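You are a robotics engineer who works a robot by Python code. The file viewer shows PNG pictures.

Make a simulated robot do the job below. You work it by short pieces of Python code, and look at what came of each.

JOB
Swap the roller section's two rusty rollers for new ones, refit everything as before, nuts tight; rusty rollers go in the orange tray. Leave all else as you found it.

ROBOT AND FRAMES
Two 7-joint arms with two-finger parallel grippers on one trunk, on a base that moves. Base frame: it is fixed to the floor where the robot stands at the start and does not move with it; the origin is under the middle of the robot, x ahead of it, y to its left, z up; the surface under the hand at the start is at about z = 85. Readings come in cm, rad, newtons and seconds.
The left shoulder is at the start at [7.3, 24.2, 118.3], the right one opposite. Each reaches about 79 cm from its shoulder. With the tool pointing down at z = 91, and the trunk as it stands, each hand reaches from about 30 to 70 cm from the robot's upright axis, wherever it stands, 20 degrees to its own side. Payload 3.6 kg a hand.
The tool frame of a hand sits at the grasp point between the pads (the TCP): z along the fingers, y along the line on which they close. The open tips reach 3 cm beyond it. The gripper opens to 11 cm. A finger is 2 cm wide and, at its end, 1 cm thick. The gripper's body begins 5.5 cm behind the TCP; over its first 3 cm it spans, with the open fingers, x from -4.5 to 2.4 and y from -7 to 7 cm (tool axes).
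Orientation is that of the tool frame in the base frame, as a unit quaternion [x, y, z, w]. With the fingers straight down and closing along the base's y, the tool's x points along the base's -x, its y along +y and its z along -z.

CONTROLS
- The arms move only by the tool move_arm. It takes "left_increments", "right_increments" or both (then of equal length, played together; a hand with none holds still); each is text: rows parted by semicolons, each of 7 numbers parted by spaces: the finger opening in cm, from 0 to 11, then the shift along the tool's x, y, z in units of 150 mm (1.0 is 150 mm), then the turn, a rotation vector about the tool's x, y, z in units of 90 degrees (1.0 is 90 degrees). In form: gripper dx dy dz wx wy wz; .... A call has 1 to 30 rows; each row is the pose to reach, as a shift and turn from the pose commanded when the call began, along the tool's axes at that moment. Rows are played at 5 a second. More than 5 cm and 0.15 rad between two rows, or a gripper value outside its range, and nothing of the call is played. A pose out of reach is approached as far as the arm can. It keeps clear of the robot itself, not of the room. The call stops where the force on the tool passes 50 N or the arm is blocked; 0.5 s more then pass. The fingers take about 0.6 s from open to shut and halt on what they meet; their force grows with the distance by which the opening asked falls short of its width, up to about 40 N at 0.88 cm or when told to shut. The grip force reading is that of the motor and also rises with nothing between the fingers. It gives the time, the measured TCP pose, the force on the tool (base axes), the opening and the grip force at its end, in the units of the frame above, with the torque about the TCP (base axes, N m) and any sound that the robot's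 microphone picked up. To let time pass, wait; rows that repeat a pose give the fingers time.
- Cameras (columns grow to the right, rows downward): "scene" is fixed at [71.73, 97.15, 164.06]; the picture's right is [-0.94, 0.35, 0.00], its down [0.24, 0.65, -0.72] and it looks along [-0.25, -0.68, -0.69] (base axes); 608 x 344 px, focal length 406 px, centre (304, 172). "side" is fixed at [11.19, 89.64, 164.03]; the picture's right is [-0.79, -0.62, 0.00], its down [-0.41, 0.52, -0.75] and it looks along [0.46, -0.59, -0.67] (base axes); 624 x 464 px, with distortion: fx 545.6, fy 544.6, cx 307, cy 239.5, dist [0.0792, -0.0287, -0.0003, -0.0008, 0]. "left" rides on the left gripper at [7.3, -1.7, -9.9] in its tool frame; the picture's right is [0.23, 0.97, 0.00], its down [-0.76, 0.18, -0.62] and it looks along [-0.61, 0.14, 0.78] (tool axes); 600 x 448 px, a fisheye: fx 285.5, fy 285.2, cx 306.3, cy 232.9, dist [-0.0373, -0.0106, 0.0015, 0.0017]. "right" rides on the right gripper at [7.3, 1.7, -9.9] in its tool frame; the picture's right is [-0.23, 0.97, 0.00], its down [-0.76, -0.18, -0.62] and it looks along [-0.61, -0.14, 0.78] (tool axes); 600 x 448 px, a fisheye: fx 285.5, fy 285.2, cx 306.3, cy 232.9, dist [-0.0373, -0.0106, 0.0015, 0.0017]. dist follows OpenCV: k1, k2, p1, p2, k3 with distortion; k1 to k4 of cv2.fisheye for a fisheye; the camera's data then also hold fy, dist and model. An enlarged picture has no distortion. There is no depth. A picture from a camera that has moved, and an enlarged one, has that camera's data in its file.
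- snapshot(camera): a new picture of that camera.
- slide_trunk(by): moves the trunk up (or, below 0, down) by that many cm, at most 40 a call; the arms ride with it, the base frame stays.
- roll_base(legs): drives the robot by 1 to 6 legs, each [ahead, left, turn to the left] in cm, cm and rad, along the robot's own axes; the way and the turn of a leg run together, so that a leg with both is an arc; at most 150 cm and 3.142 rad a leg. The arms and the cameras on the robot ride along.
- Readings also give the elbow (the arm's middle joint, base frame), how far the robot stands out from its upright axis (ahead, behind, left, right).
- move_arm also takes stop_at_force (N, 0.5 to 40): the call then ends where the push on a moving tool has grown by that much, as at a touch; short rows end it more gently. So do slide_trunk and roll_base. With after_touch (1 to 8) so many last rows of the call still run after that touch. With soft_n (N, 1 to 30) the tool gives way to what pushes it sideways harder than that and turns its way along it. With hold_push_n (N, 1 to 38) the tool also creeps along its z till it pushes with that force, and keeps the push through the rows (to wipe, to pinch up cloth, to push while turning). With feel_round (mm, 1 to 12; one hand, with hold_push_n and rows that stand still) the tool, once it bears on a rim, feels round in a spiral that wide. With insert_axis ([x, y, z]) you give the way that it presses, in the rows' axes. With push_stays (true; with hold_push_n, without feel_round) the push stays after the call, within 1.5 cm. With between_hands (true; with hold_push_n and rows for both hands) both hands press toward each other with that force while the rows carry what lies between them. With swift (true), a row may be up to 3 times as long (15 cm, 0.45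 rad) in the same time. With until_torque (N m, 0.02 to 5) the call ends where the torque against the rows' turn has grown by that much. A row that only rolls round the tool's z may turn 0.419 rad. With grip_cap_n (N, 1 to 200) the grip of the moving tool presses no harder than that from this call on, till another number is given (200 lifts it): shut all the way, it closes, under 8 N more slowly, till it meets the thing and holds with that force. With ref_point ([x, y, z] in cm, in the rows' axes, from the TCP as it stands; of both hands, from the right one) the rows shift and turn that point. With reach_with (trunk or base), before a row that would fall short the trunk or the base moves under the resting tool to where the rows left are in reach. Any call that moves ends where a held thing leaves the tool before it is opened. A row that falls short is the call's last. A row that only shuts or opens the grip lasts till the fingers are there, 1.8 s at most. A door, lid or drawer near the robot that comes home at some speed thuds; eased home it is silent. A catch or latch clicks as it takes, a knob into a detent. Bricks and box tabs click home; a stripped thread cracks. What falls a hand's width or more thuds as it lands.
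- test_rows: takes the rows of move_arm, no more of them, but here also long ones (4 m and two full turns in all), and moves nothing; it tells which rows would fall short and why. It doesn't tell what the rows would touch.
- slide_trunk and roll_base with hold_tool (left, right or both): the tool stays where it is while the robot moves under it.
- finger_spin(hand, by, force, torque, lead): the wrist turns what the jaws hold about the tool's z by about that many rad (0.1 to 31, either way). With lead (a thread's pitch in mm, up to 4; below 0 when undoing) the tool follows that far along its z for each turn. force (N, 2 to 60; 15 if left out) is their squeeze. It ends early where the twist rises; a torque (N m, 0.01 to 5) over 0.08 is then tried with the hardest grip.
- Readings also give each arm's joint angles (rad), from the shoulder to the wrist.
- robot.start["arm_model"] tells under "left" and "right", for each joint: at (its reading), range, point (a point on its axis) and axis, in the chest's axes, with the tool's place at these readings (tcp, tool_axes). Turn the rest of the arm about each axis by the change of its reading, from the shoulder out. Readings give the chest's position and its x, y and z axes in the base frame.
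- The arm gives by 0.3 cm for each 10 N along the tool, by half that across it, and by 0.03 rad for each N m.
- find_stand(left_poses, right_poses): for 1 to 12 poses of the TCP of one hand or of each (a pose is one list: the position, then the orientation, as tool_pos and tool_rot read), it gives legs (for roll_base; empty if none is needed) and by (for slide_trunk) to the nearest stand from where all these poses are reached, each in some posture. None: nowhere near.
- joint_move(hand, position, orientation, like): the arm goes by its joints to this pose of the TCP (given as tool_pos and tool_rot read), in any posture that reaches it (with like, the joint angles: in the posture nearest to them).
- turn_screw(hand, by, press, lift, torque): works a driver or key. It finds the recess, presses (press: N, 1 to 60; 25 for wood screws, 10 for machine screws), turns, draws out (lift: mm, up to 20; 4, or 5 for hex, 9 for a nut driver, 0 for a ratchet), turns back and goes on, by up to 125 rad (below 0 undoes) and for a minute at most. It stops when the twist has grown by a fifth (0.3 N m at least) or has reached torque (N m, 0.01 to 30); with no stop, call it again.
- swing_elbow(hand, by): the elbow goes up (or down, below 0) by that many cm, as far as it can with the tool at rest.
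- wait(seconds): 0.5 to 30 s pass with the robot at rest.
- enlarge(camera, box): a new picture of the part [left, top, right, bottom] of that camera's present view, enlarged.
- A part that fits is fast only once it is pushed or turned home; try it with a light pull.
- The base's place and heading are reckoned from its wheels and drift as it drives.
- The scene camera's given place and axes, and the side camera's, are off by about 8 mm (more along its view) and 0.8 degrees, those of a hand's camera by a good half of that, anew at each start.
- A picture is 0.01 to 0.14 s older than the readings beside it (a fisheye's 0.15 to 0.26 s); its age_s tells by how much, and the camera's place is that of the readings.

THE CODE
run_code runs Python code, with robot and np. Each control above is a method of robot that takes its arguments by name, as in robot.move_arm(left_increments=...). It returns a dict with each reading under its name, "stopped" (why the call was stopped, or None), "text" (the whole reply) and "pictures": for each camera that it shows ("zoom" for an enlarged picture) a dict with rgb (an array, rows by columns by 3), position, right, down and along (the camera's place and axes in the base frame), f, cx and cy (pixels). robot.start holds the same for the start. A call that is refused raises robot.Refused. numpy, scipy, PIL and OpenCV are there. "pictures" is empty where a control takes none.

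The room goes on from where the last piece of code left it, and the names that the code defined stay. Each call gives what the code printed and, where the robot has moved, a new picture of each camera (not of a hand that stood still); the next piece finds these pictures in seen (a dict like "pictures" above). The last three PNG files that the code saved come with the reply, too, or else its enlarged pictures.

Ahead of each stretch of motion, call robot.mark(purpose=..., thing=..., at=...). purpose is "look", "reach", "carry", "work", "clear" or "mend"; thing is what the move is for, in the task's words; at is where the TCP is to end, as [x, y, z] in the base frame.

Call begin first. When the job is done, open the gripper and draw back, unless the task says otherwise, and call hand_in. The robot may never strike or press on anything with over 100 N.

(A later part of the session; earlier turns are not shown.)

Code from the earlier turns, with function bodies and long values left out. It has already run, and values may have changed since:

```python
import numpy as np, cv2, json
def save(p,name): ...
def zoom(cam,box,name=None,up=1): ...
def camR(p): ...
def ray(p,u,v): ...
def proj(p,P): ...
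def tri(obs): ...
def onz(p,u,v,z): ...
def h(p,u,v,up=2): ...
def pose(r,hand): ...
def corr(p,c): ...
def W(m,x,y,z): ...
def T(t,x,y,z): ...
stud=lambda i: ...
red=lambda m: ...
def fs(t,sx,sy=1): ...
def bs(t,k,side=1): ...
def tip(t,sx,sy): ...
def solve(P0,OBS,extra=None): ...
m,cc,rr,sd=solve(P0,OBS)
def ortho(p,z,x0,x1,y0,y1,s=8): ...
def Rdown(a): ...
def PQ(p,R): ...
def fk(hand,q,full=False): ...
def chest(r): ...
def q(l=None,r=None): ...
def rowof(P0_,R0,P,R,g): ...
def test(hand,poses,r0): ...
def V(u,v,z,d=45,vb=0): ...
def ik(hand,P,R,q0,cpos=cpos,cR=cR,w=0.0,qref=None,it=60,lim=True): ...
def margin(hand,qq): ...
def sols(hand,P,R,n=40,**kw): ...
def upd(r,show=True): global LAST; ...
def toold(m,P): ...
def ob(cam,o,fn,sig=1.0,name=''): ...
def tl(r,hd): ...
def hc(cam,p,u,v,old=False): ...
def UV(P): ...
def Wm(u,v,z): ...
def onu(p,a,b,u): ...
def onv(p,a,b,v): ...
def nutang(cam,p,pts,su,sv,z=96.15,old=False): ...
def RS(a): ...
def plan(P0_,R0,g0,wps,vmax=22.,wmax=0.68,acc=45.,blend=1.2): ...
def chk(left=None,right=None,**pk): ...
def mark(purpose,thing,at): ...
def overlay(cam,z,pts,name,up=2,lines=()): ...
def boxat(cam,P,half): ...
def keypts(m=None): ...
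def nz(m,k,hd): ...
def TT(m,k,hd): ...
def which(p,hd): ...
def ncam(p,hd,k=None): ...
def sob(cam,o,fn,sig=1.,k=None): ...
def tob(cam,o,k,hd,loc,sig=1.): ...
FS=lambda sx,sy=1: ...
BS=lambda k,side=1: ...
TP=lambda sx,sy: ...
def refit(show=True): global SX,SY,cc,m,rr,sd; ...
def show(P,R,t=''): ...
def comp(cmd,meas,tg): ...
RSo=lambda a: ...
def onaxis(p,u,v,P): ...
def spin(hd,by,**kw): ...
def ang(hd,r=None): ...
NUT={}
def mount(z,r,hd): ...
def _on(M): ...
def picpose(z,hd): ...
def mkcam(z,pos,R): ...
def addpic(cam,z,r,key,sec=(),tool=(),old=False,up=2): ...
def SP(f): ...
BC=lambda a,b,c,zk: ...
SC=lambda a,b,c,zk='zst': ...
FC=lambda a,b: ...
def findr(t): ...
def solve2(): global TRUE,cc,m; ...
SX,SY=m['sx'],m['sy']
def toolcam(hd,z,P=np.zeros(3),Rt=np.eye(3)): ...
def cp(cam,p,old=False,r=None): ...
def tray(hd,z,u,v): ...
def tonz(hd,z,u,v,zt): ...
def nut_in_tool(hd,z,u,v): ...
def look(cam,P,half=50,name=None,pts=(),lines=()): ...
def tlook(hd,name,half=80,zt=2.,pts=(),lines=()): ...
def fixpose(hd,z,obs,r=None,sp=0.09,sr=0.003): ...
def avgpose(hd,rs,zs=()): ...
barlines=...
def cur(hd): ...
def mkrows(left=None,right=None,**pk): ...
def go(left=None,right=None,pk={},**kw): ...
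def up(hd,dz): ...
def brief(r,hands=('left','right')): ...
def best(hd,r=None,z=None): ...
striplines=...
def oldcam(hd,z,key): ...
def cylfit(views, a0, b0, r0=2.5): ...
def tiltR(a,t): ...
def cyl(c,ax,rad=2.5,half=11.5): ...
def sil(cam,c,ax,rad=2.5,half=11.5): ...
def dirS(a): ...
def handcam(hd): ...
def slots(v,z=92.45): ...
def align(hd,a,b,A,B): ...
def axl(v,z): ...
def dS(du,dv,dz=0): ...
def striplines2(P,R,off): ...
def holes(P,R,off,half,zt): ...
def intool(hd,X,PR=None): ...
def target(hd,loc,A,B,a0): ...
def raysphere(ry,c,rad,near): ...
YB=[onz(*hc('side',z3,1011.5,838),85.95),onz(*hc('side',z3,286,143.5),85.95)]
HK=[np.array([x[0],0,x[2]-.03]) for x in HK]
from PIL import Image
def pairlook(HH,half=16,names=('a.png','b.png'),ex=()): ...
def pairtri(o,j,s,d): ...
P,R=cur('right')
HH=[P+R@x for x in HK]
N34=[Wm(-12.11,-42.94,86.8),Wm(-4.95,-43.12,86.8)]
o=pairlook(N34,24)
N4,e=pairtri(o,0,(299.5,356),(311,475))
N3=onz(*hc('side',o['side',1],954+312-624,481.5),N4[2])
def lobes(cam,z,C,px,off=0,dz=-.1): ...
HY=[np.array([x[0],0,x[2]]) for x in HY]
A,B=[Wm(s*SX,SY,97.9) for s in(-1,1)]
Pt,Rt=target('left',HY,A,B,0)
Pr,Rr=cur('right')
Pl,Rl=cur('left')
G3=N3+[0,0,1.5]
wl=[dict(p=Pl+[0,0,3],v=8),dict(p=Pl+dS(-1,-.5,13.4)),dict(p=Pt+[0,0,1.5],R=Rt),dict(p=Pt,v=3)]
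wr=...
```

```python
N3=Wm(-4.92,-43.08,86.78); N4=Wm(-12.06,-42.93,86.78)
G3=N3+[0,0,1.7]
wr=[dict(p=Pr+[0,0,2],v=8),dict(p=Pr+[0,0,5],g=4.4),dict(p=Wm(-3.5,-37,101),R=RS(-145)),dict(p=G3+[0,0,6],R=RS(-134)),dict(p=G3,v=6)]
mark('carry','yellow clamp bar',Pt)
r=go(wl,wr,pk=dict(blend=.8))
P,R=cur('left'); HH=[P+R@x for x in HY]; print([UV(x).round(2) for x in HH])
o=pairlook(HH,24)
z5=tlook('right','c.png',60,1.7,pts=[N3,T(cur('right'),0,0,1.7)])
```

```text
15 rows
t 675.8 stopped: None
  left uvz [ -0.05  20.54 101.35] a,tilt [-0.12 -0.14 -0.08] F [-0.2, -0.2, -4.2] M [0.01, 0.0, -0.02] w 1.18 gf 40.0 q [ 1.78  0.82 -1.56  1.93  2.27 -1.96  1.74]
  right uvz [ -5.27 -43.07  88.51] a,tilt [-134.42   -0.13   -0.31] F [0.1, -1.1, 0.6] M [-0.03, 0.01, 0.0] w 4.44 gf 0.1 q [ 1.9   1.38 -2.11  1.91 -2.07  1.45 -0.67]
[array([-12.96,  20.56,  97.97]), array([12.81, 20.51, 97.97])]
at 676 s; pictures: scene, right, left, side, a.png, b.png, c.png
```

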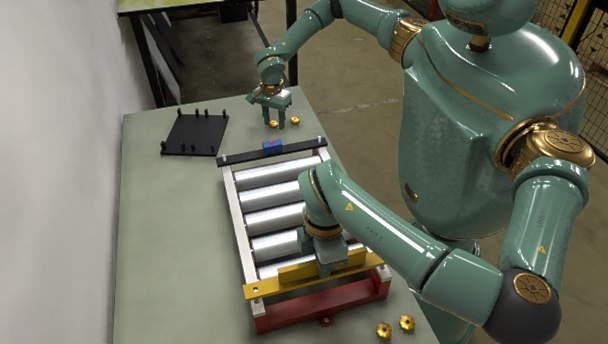

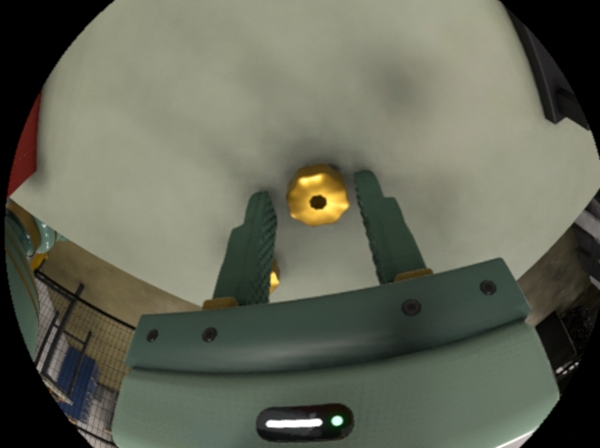

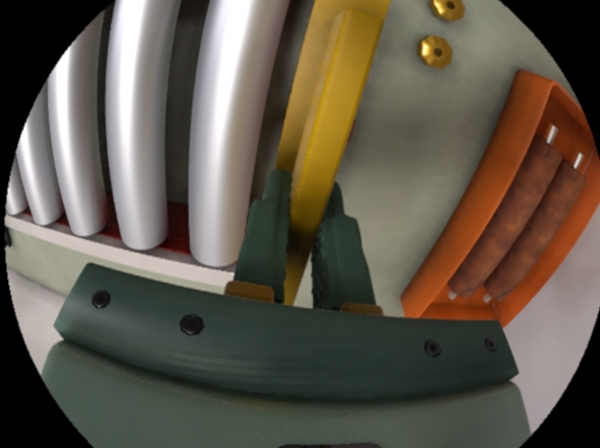

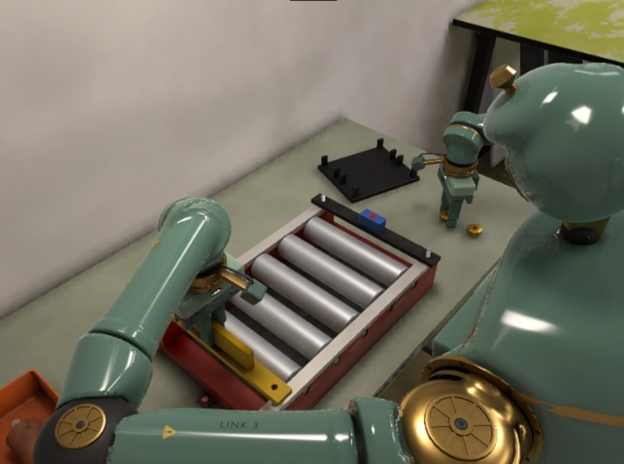

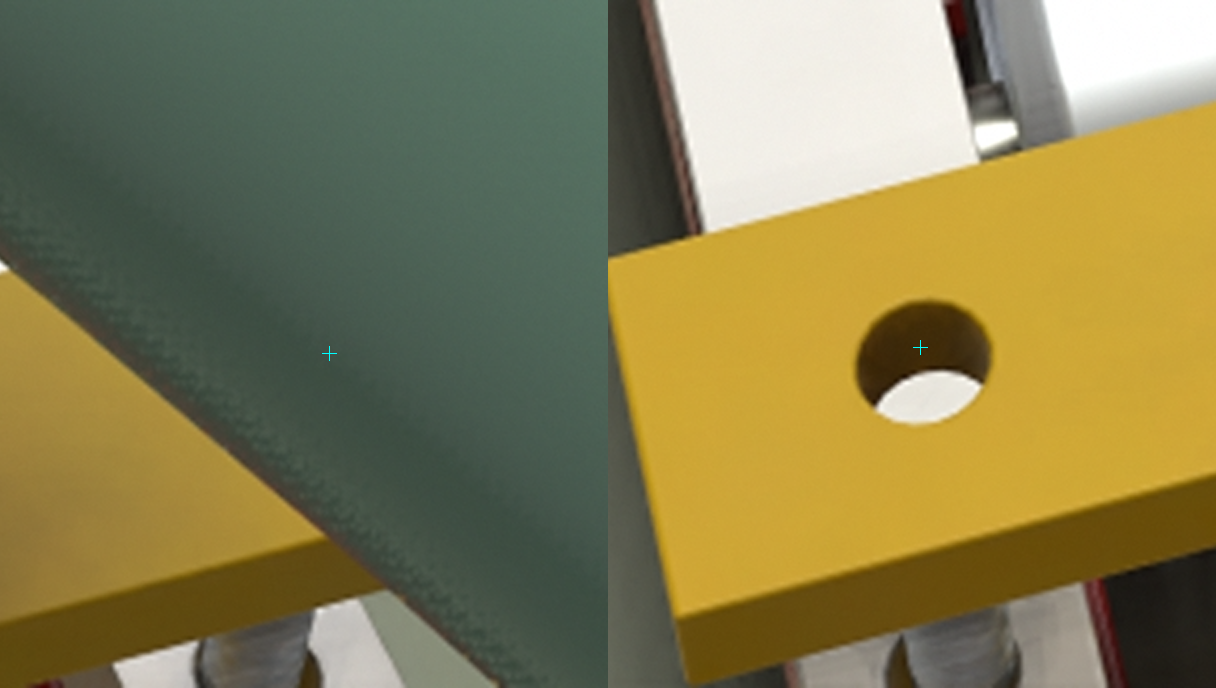

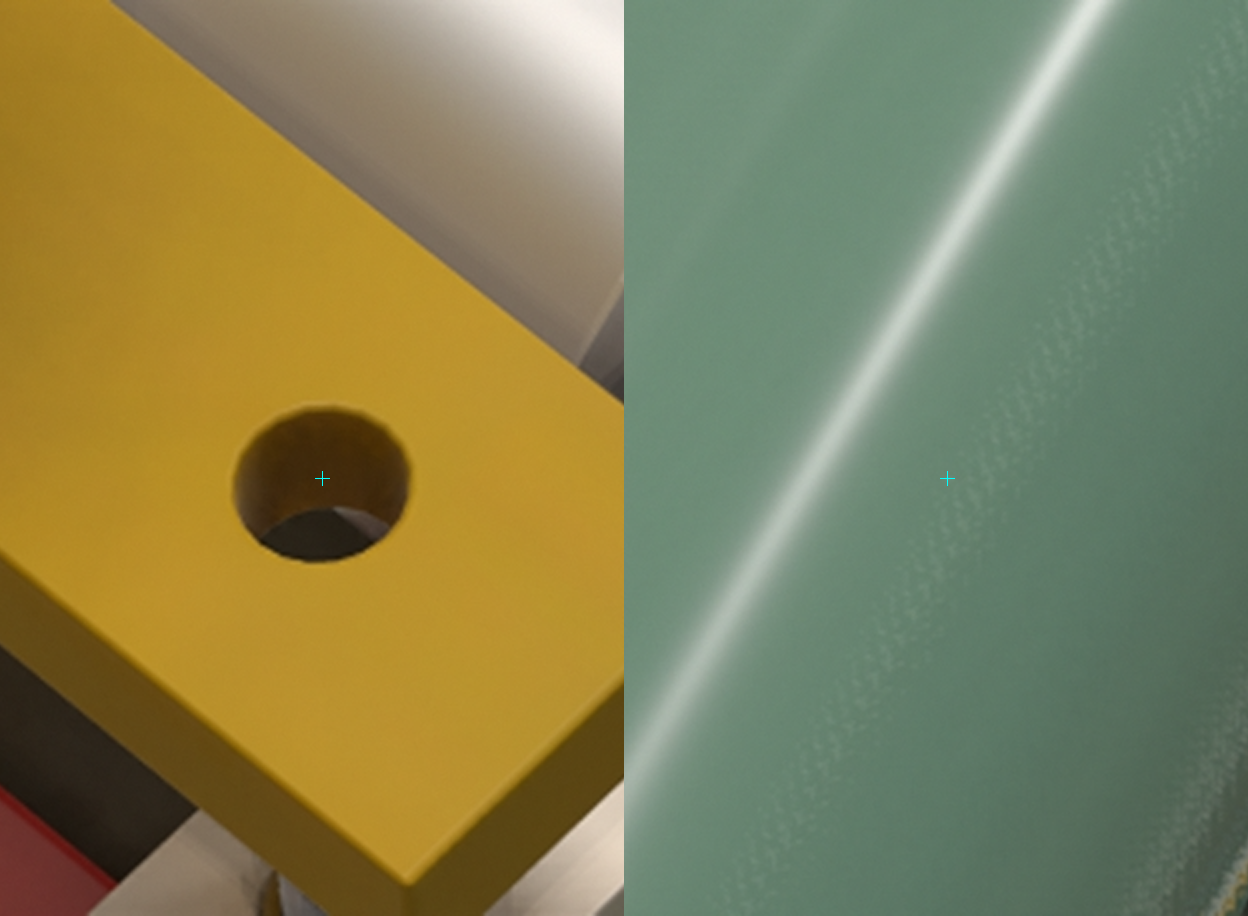

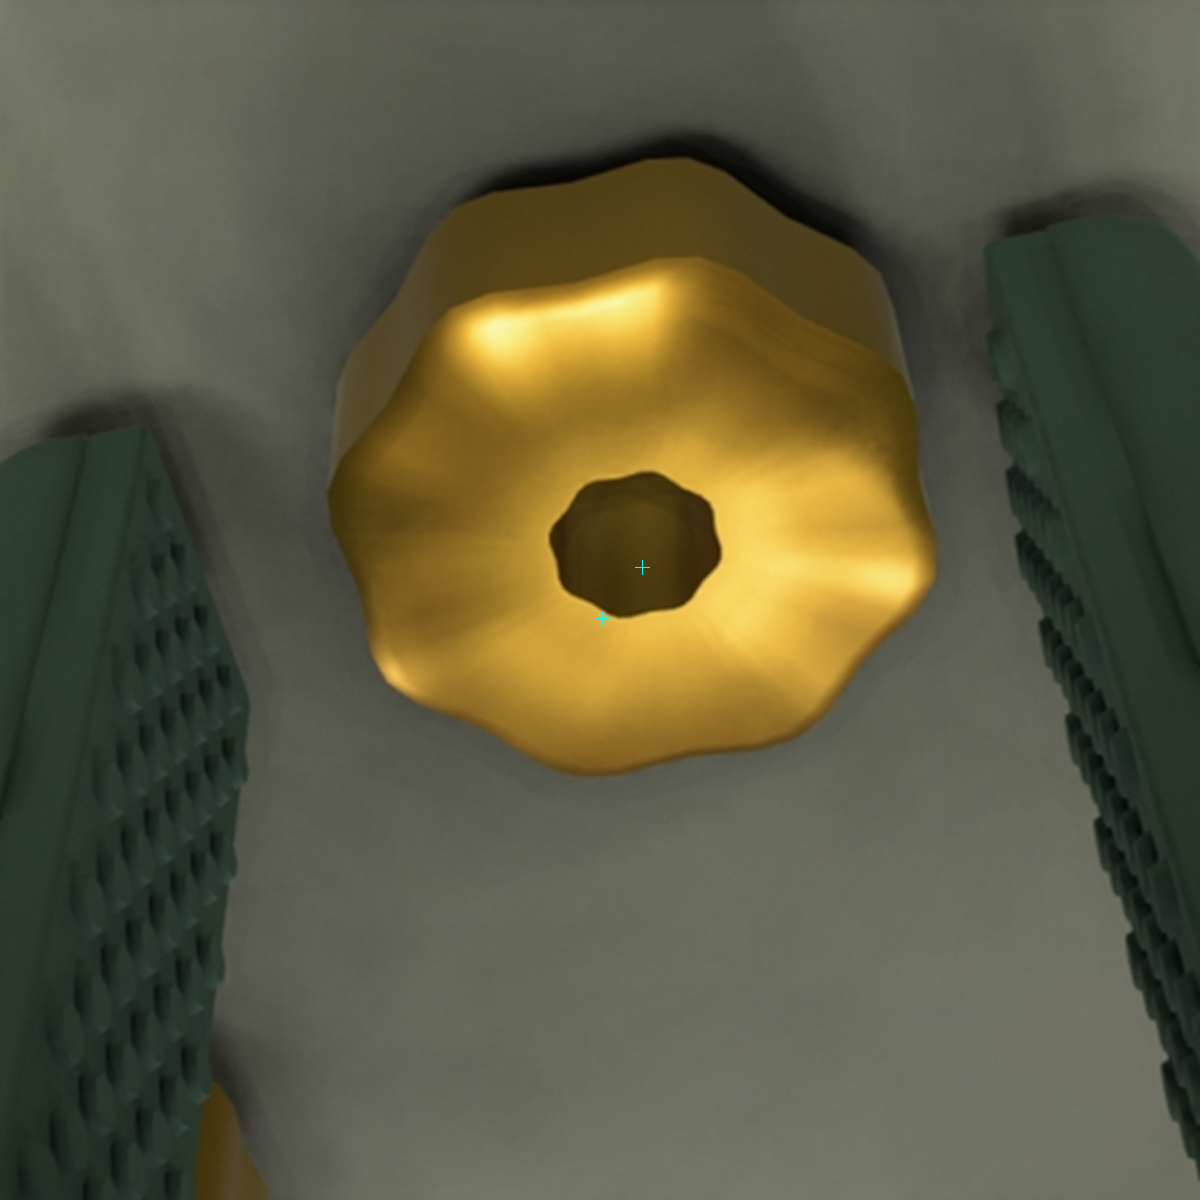

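```python
oa=hc('side',o['side',0],323+312,484); ob=hc('scene',o['scene',1],924.5+304-608,362)
for zz in (97.8,97.9,98.0,98.1):
    a_=onz(*oa,zz); b_=onz(*ob,zz); print(zz,UV(a_).round(2),UV(b_).round(2),np.linalg.norm(a_-b_).round(3))
Pr,Rr=cur('right'); print(intool('right',N3).round(2), tonz('right',z5,635.5,545,intool('right',N3)[2]).round(2))
z6=look('scene',Wm(-8,SY,98),40,'a.png',lines=[np.array([P+R@np.array([x,c*m['bw'],3.37]) for x in np.linspace(-15,15,31)]) for c in(-1,1)])
```

```text
97.8 [-12.91  20.51  97.8 ] [12.8  20.53 97.8 ] 25.718
97.9 [-12.96  20.56  97.9 ] [12.81 20.59 97.9 ] 25.77
98.0 [-13.01  20.6   98.  ] [12.81 20.65 98.  ] 25.822
98.1 [-13.06  20.65  98.1 ] [12.81 20.71 98.1 ] 25.874
[0.24 0.26 1.73] [0.38 0.26 1.73]
at 676 s; pictures: a.png
```

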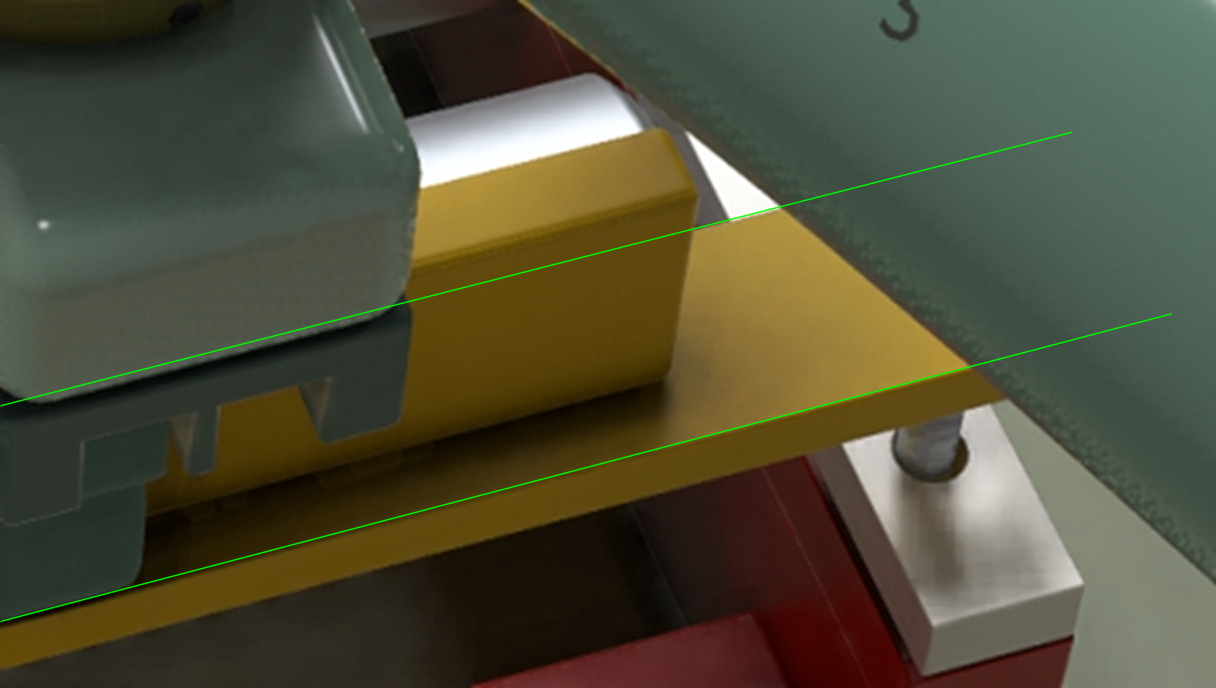

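```python
P,R=cur('left'); Pr,Rr=cur('right')
mark('carry','yellow clamp bar',P+dS(.07,-.08,-3.4))
r=go([dict(p=P+dS(.07,-.08,-.3),v=1.2),dict(p=P+dS(.07,-.08,-3.42),v=2.5)],[dict(p=T((Pr,Rr),.3,.25,.23),R=RS(-134),g=3.5,v=1)],pk=dict(blend=0),stop_at_force=8)
P,R=cur('left'); HH=[P+R@x for x in HY]; print([UV(x).round(2) for x in HH])
o=pairlook([Wm(s*SX,SY,94.6) for s in(-1,1)],28)
z5=tlook('right','c.png',60,1.5,pts=[N3,T(cur('right'),0,0,1.5)])
```

```text
8 rows
t 677.8 stopped: None
  left uvz [ 0.14 20.54 98.03] a,tilt [-0.1  -0.13 -0.05] F [-0.7, -0.4, -2.2] M [0.04, 0.01, -0.06] w 1.18 gf 39.6 q [ 1.7   0.82 -1.57  1.92  2.16 -1.9   1.7 ]
  right uvz [ -4.74 -43.02  88.21] a,tilt [-134.05   -0.05    0.14] F [0.1, 0.2, -0.1] M [0.01, -0.02, 0.0] w 3.51 gf 0.1 q [ 1.89  1.36 -2.11  1.89 -2.07  1.43 -0.67]
[array([-12.78,  20.56,  94.66]), array([13.  , 20.51, 94.66])]
at 678 s; pictures: scene, right, left, side, a.png, b.png, c.png
```

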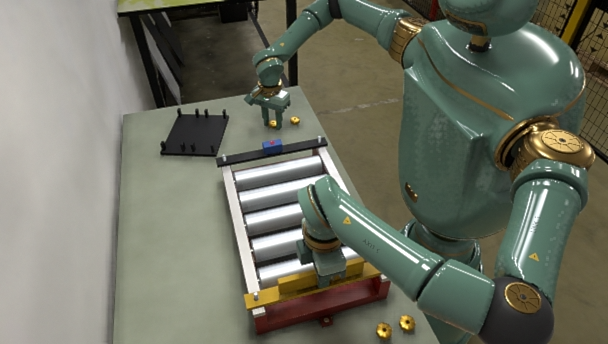

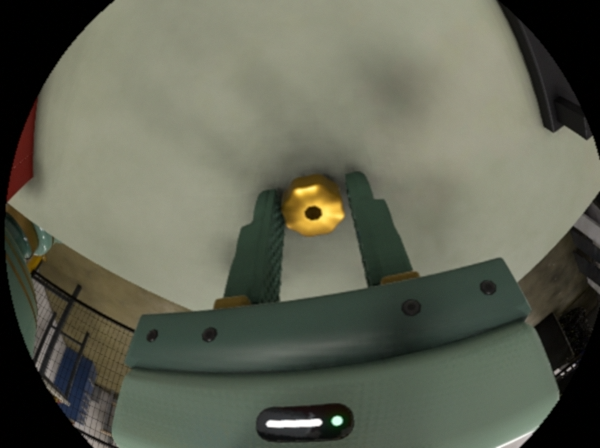

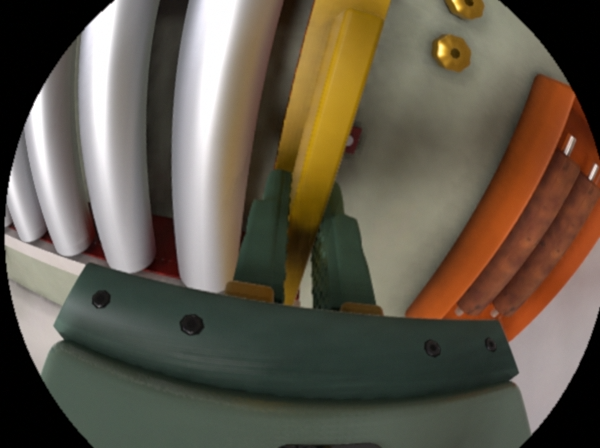

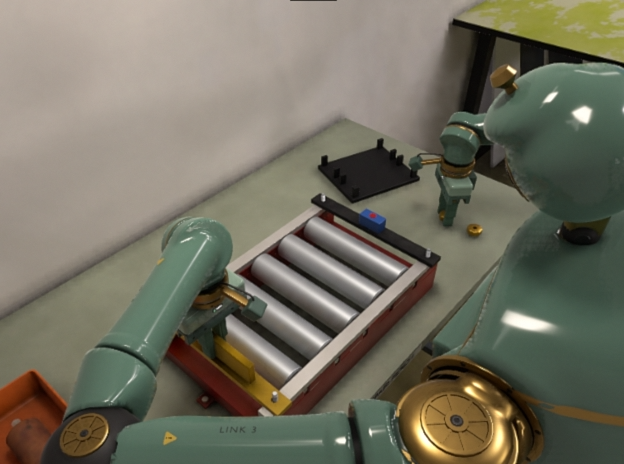

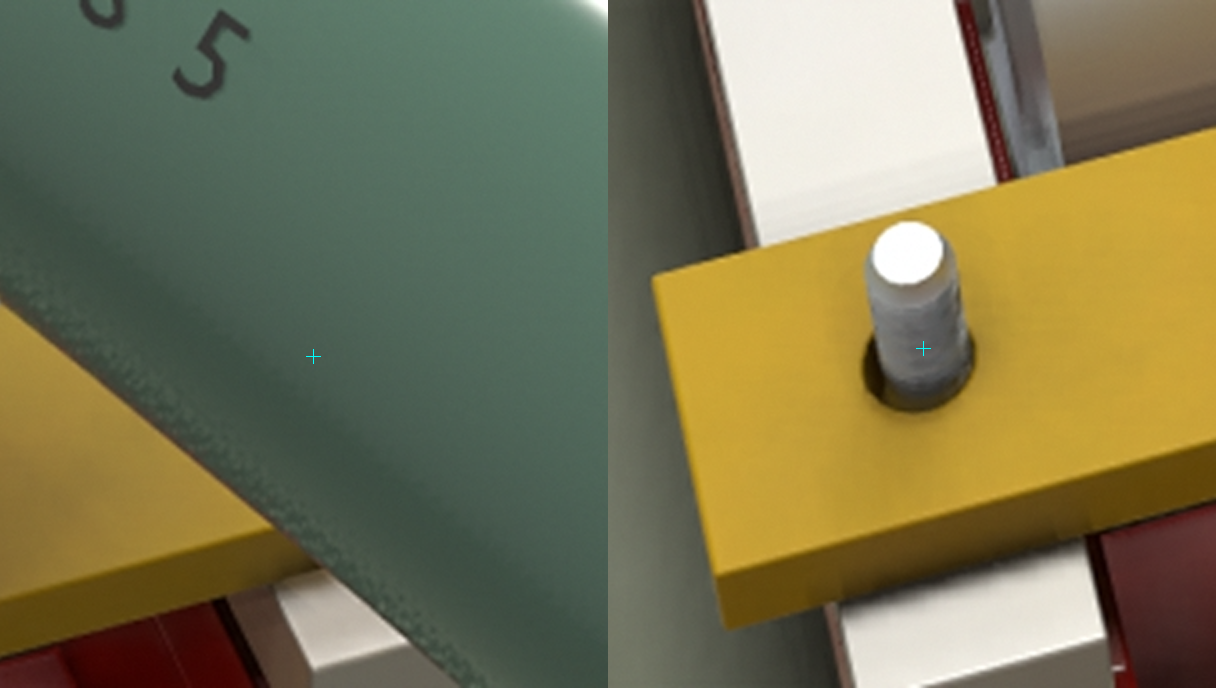

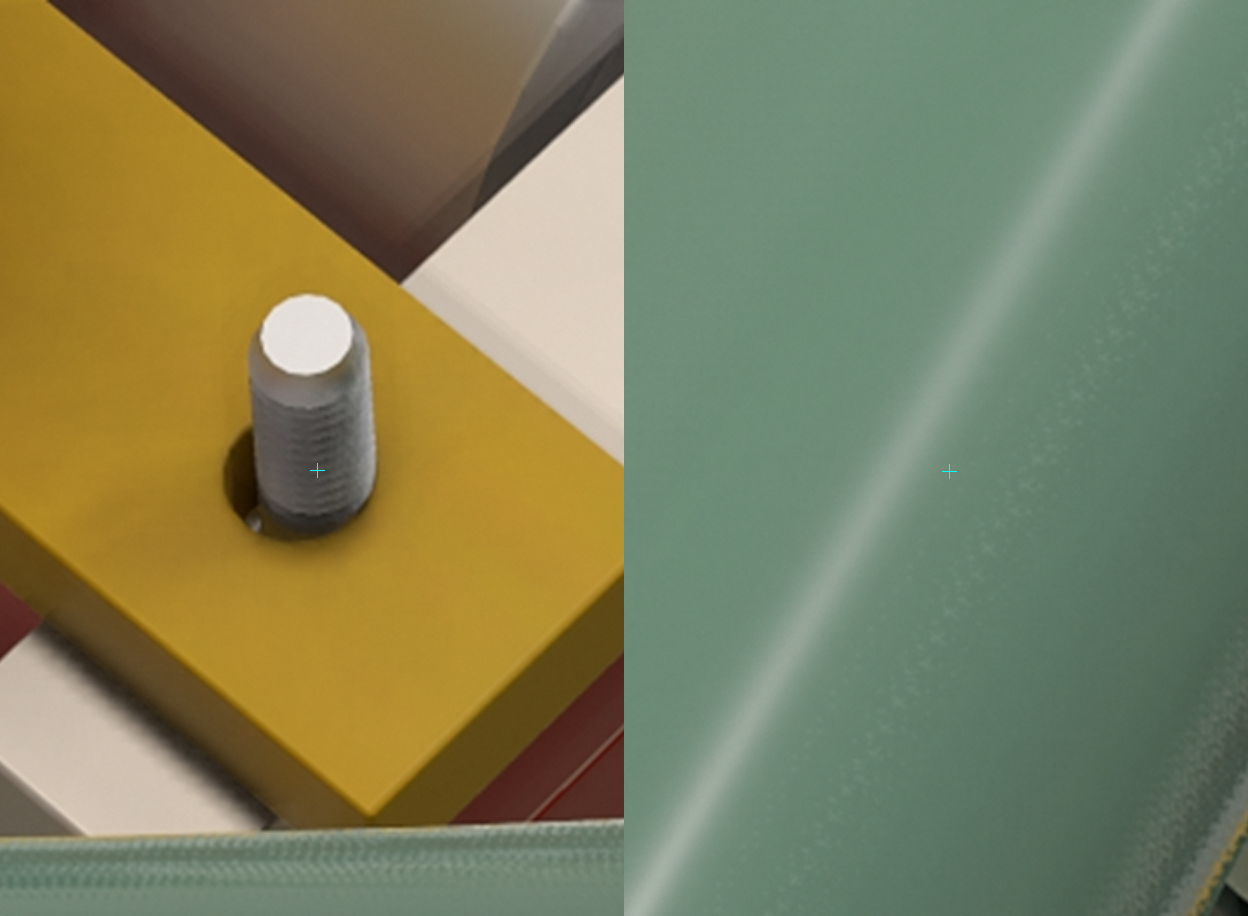

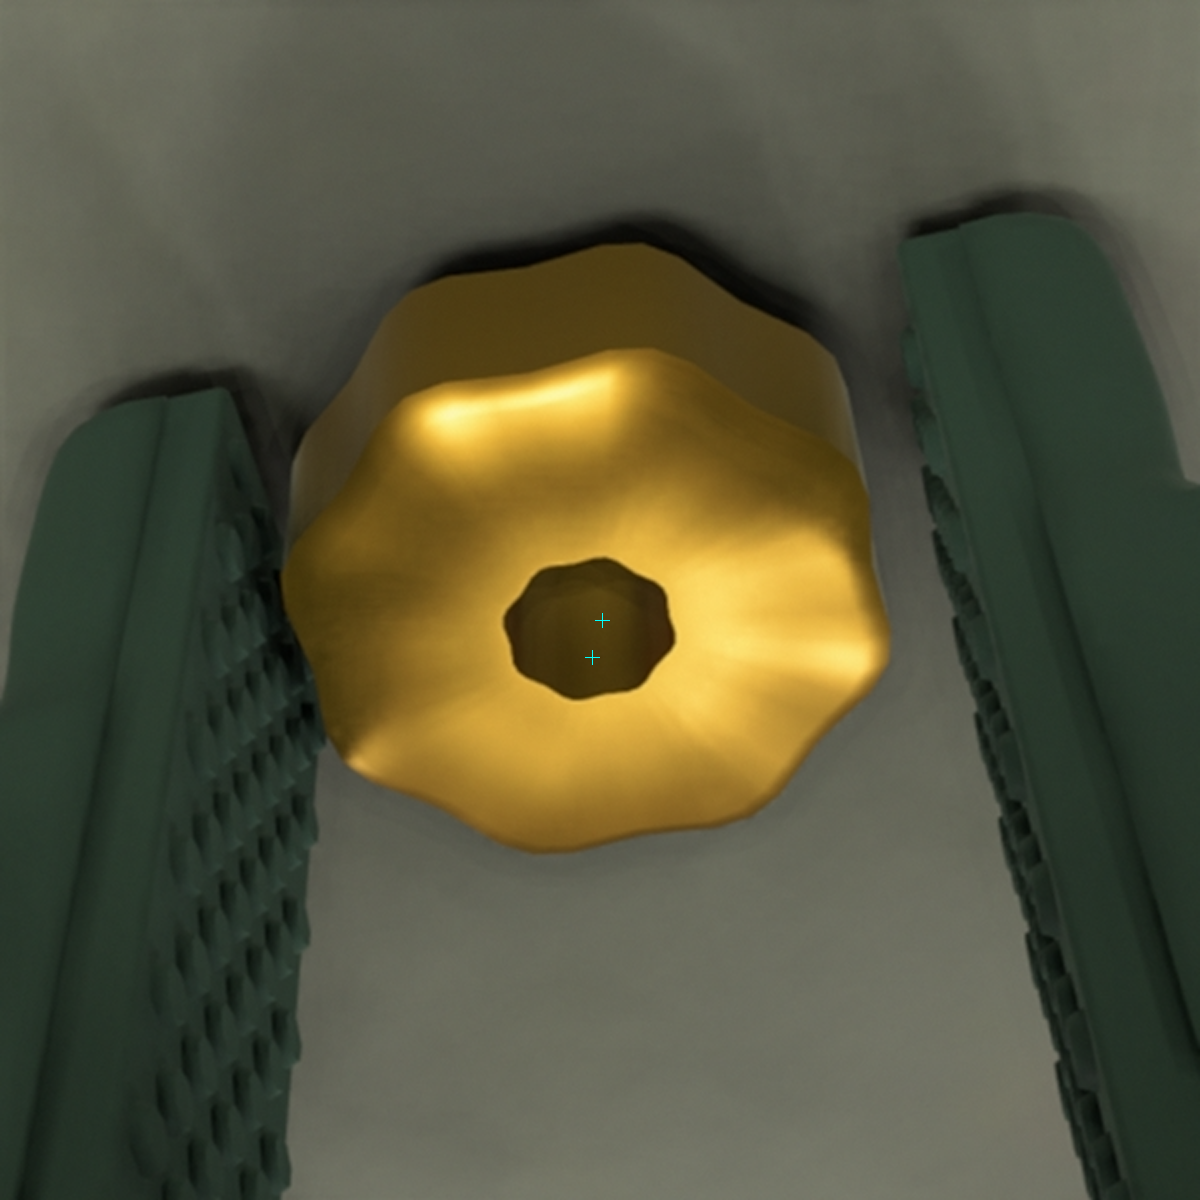

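```python
mark('reach','nut for the far right stud',cur('right')[0])
r=go([dict(g=3.0,hold=3)],[dict(g=0,hold=3)])
N1=Wm(-15.17,29.87,86.78); N2=Wm(-10.05,29.89,86.78)
z1=look('scene',(N1+N2)/2,32,'a.png',pts=[N1,N2])
z2=look('left',(N1+N2)/2,50,'b.png',pts=[N1,N2])
z5=tlook('right','c.png',60,1.5,pts=[N3,T(cur('right'),0,0,1.5)])
```

```text
3 rows
t 678.8 stopped: None
  left uvz [ 0.13 20.59 97.88] a,tilt [ 0.18 -0.13 -0.01] F [-0.06, -0.32, -0.11] M [-0.03, -0.04, 0.03] w 2.97 gf 0.0 q [ 1.7   0.82 -1.57  1.92  2.15 -1.9   1.71]
  right uvz [ -4.8  -42.99  88.22] a,tilt [-134.03   -0.08    0.04] F [0.0, 0.28, 0.08] M [-0.02, 0.0, -0.04] w 2.81 gf 40.1 q [ 1.89  1.36 -2.11  1.89 -2.07  1.43 -0.67]
at 679 s; pictures: scene, right, left, side, a.png, b.png, c.png
```

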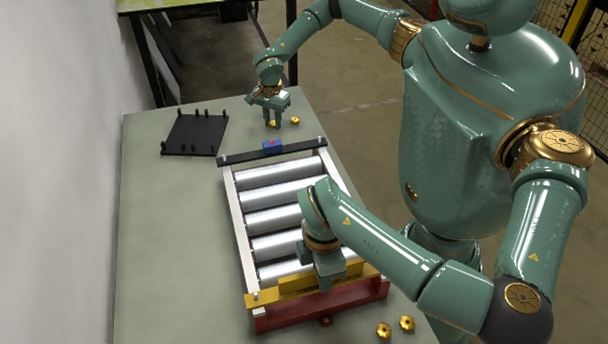

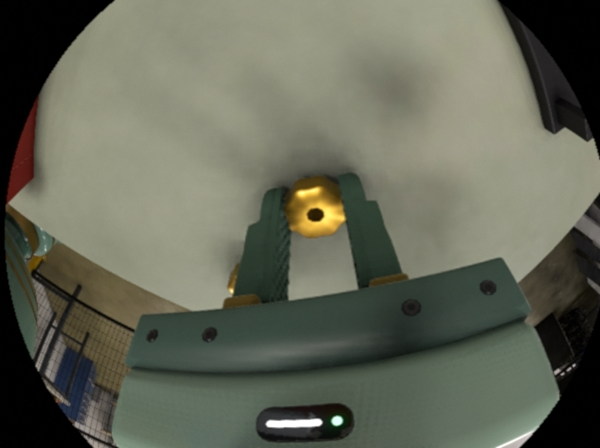

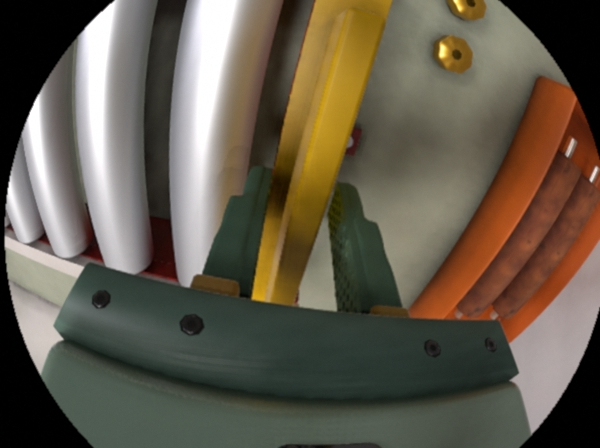

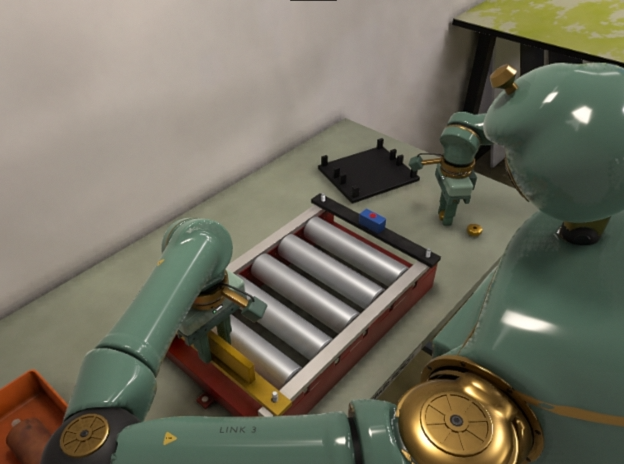

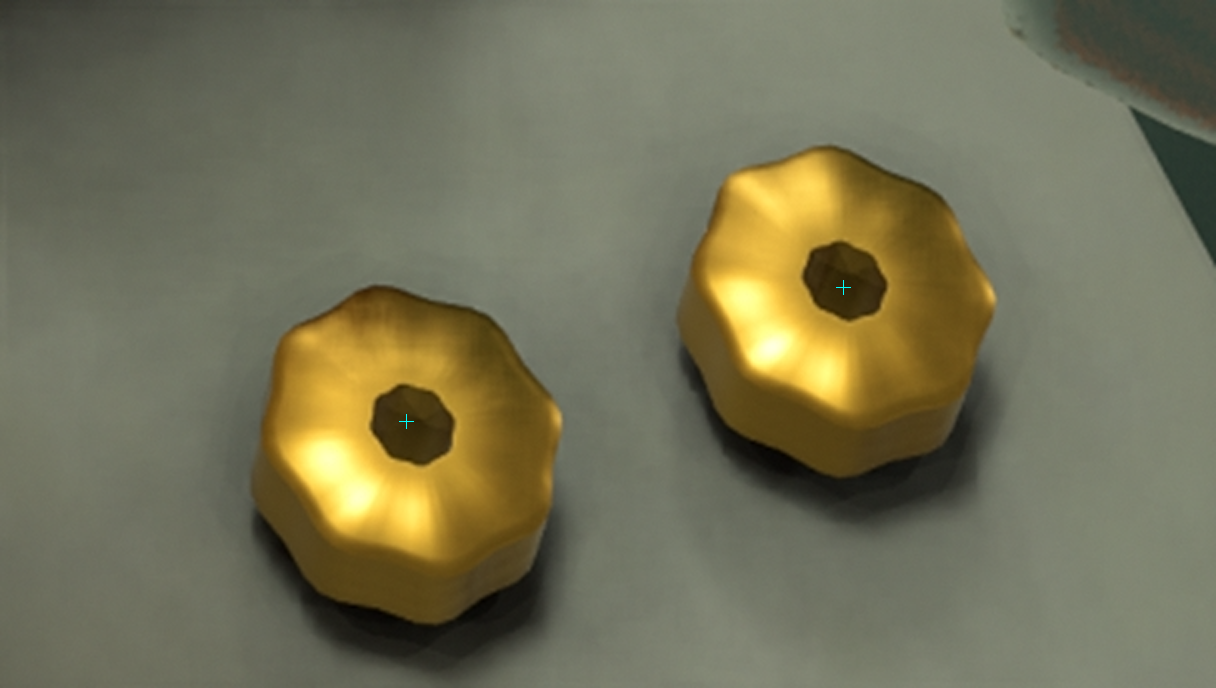

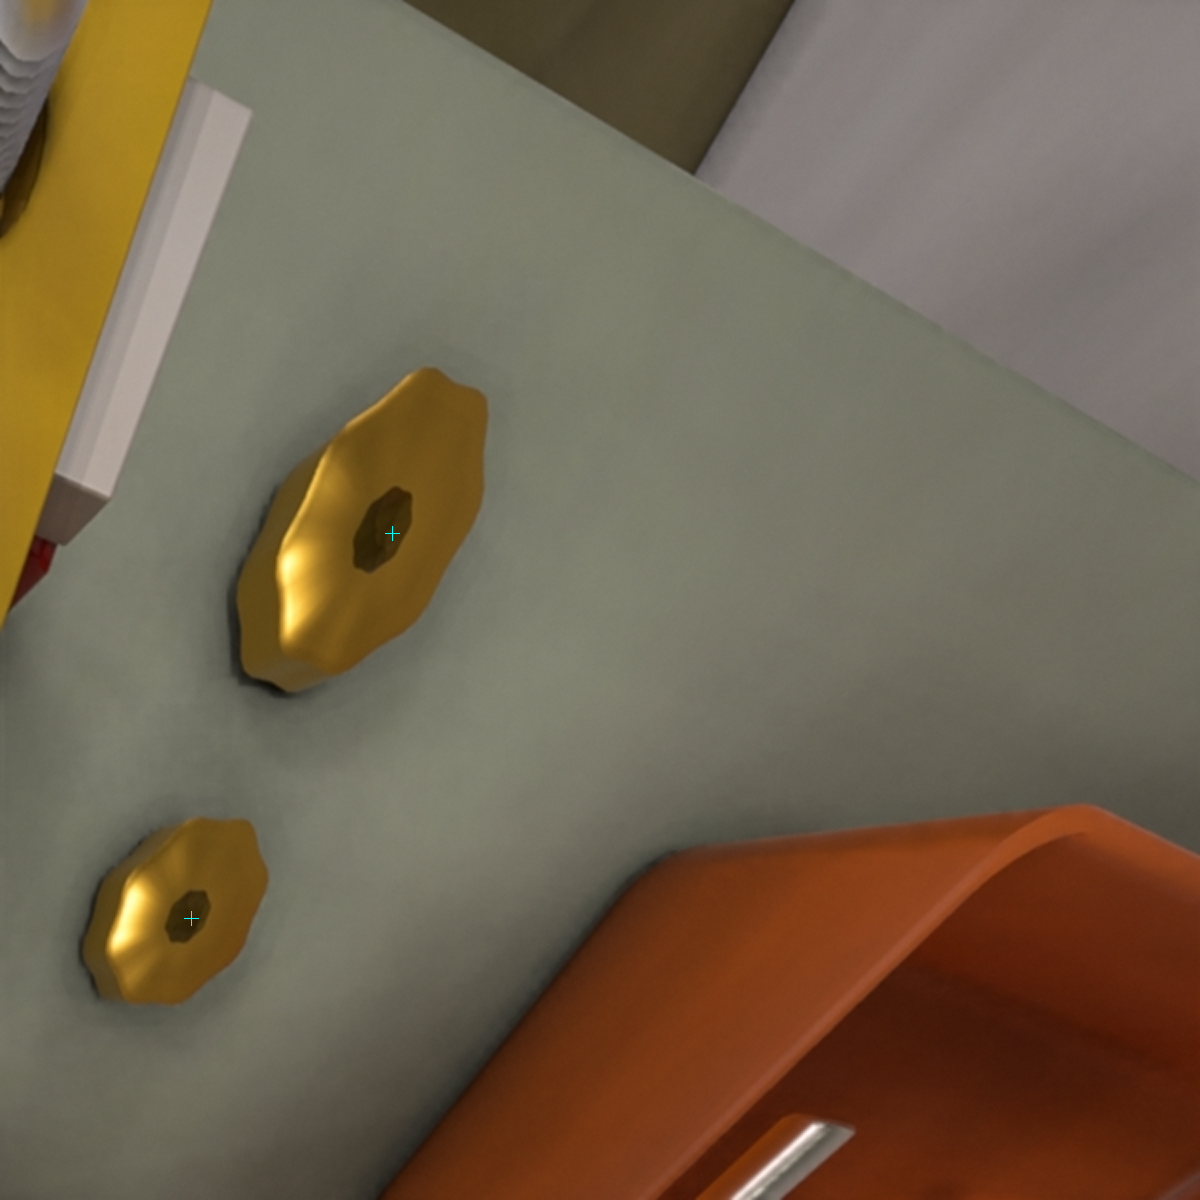

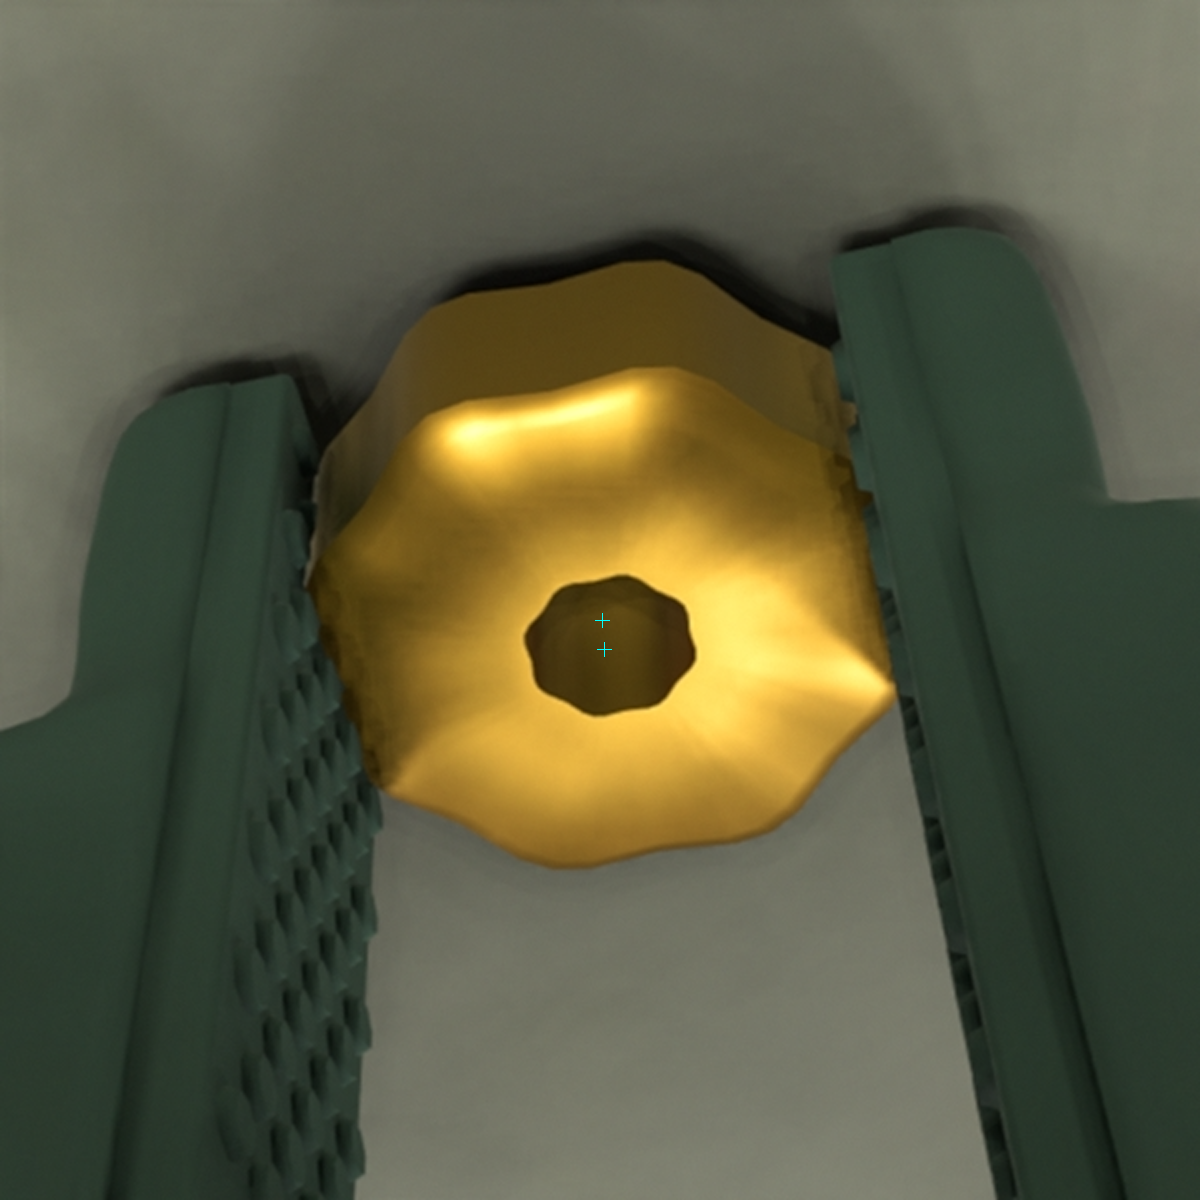

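```python
NT={}
NT['right']=tonz('right',z5,610.5,645.5,1.46); print(NT['right'].round(2))
N1=onz(*hc('scene',z1,845,281),86.8); N2=onz(*hc('scene',z1,413,424.5),86.8); print(UV(N1).round(2),UV(N2).round(2))
print(lobes('scene',z1,N1,[(826,147),(932,192),(995,297),(958,395),(850,420),(742,378),(693,275),(729,178)]))
print(lobes('scene',z1,N2,[(378,287),(484,312),(561,415),(545,523),(446,568),(334,543),(262,447),(283,338)]))
S3=stud(3)(m); S2=stud(2)(m)
Pr,Rr=cur('right'); Pl,Rl=cur('left')
Rt=RS(-100); Pt=np.r_[S3[:2],96.24+.6+1.84]-Rt@NT['right']
G1=N1+[0,0,1.7]
wr=[dict(p=Pr+[0,0,3],v=8),dict(p=Pr+dS(3,4,13)),dict(p=Pt+[0,0,2],R=Rt),dict(p=Pt,v=3)]
wl=[dict(p=Pl+[0,0,2],v=8),dict(p=Pl+[0,0,5.5]),dict(p=Wm(-12,29,102),R=RS(-38),g=4.4),dict(p=G1+[0,0,9],R=RS(-45)),dict(p=G1,v=6)]
chk(wl,wr,blend=.8);
```

```text
[-0.14  0.01  1.46]
[-15.21  29.83  86.8 ] [-10.11  29.96  86.8 ]
[(np.float64(1.58), np.float64(24.8)), (np.float64(1.56), np.float64(26.0)), (np.float64(1.6), np.float64(23.6)), (np.float64(1.57), np.float64(22.5)), (np.float64(1.51), np.float64(20.6)), (np.float64(1.63), np.float64(22.5)), (np.float64(1.6), np.float64(24.1)), (np.float64(1.59), np.float64(23.2))]
[(np.float64(1.58), np.float64(33.5)), (np.float64(1.61), np.float64(36.9)), (np.float64(1.61), np.float64(33.7)), (np.float64(1.62), np.float64(34.2)), (np.float64(1.51), np.float64(33.9)), (np.float64(1.58), np.float64(34.7)), (np.float64(1.62), np.float64(35.3)), (np.float64(1.59), np.float64(34.2))]
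18 rows: every row is in reach
at 679 s; pictures: scene, side
```

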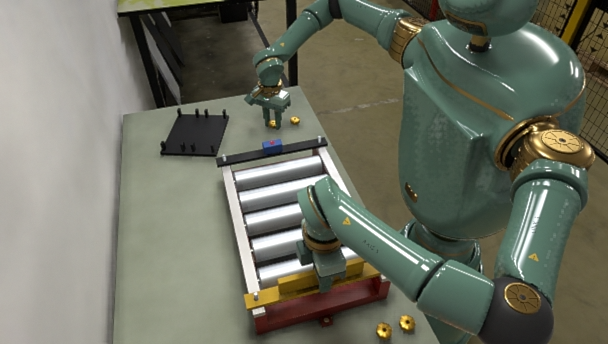

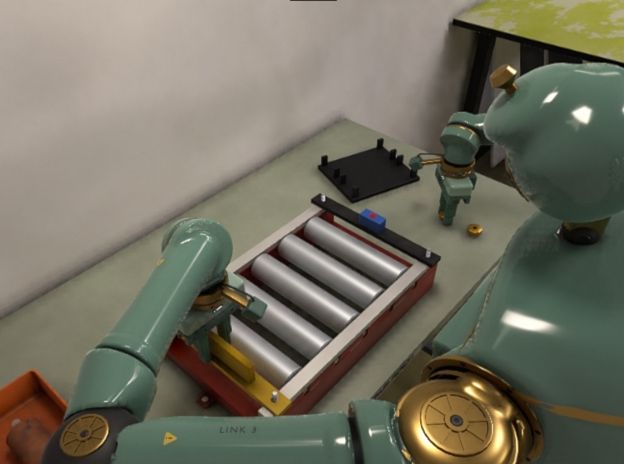

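```python
mark('carry','nut for the far right stud',Pt)
r=go(wl,wr,pk=dict(blend=.8))
def nutlook(hd,S,half=24):
    X=T(cur(hd),*NT[hd]); print('nut top by pose',UV(X).round(2),'stud',UV(S).round(2))
    ims=[];o={}
    for cam in ('scene','side'):
        o[cam]=look(cam,X-[0,0,1.2],half,'_t.png',pts=[X,S]); ims.append(Image.open('_t.png').copy())
    c=Image.new('RGB',(1400,916))
    c.paste(ims[0].crop((258,0,958,688)),(0,0)); c.paste(ims[1].crop((274,0,974,916)),(700,0)); c.save('a.png'); import os; os.remove('_t.png')
    o['hand']=tlook(hd,'b.png',110,3.,pts=[X,S],lines=barlines(1 if UV(S)[1]>0 else -1)+striplines(1 if UV(S)[0]>0 else -1))
    return o
def nobs(o,cam,u,v): return hc(cam,o[cam],u+(258 if cam=='scene' else 274-700),v)
o=nutlook('right',S3)
z5=tlook('left','c.png',60,1.7,pts=[N1,T(cur('left'),0,0,1.7)])
```

```text
18 rows
t 682.9 stopped: None
  left uvz [-15.26  29.67  88.51] a,tilt [-45.07   0.03  -0.03] F [0.5, -0.1, -0.7] M [0.02, 0.0, -0.04] w 4.38 gf 0.1 q [ 1.31  1.34 -1.58  2.42  1.7  -1.65  0.82]
  right uvz [ 12.87 -20.24 100.08] a,tilt [-99.77  -0.05   0.08] F [0.0, 0.3, -0.3] M [0.01, -0.01, 0.01] w 2.81 gf 39.6 q [ 1.94  0.51 -1.92  1.28 -1.83  1.68 -1.18]
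nut top by pose [ 12.86 -20.38  98.62] stud [ 12.89 -20.5   96.24]
at 683 s; pictures: scene, right, left, side, a.png, b.png, c.png
```

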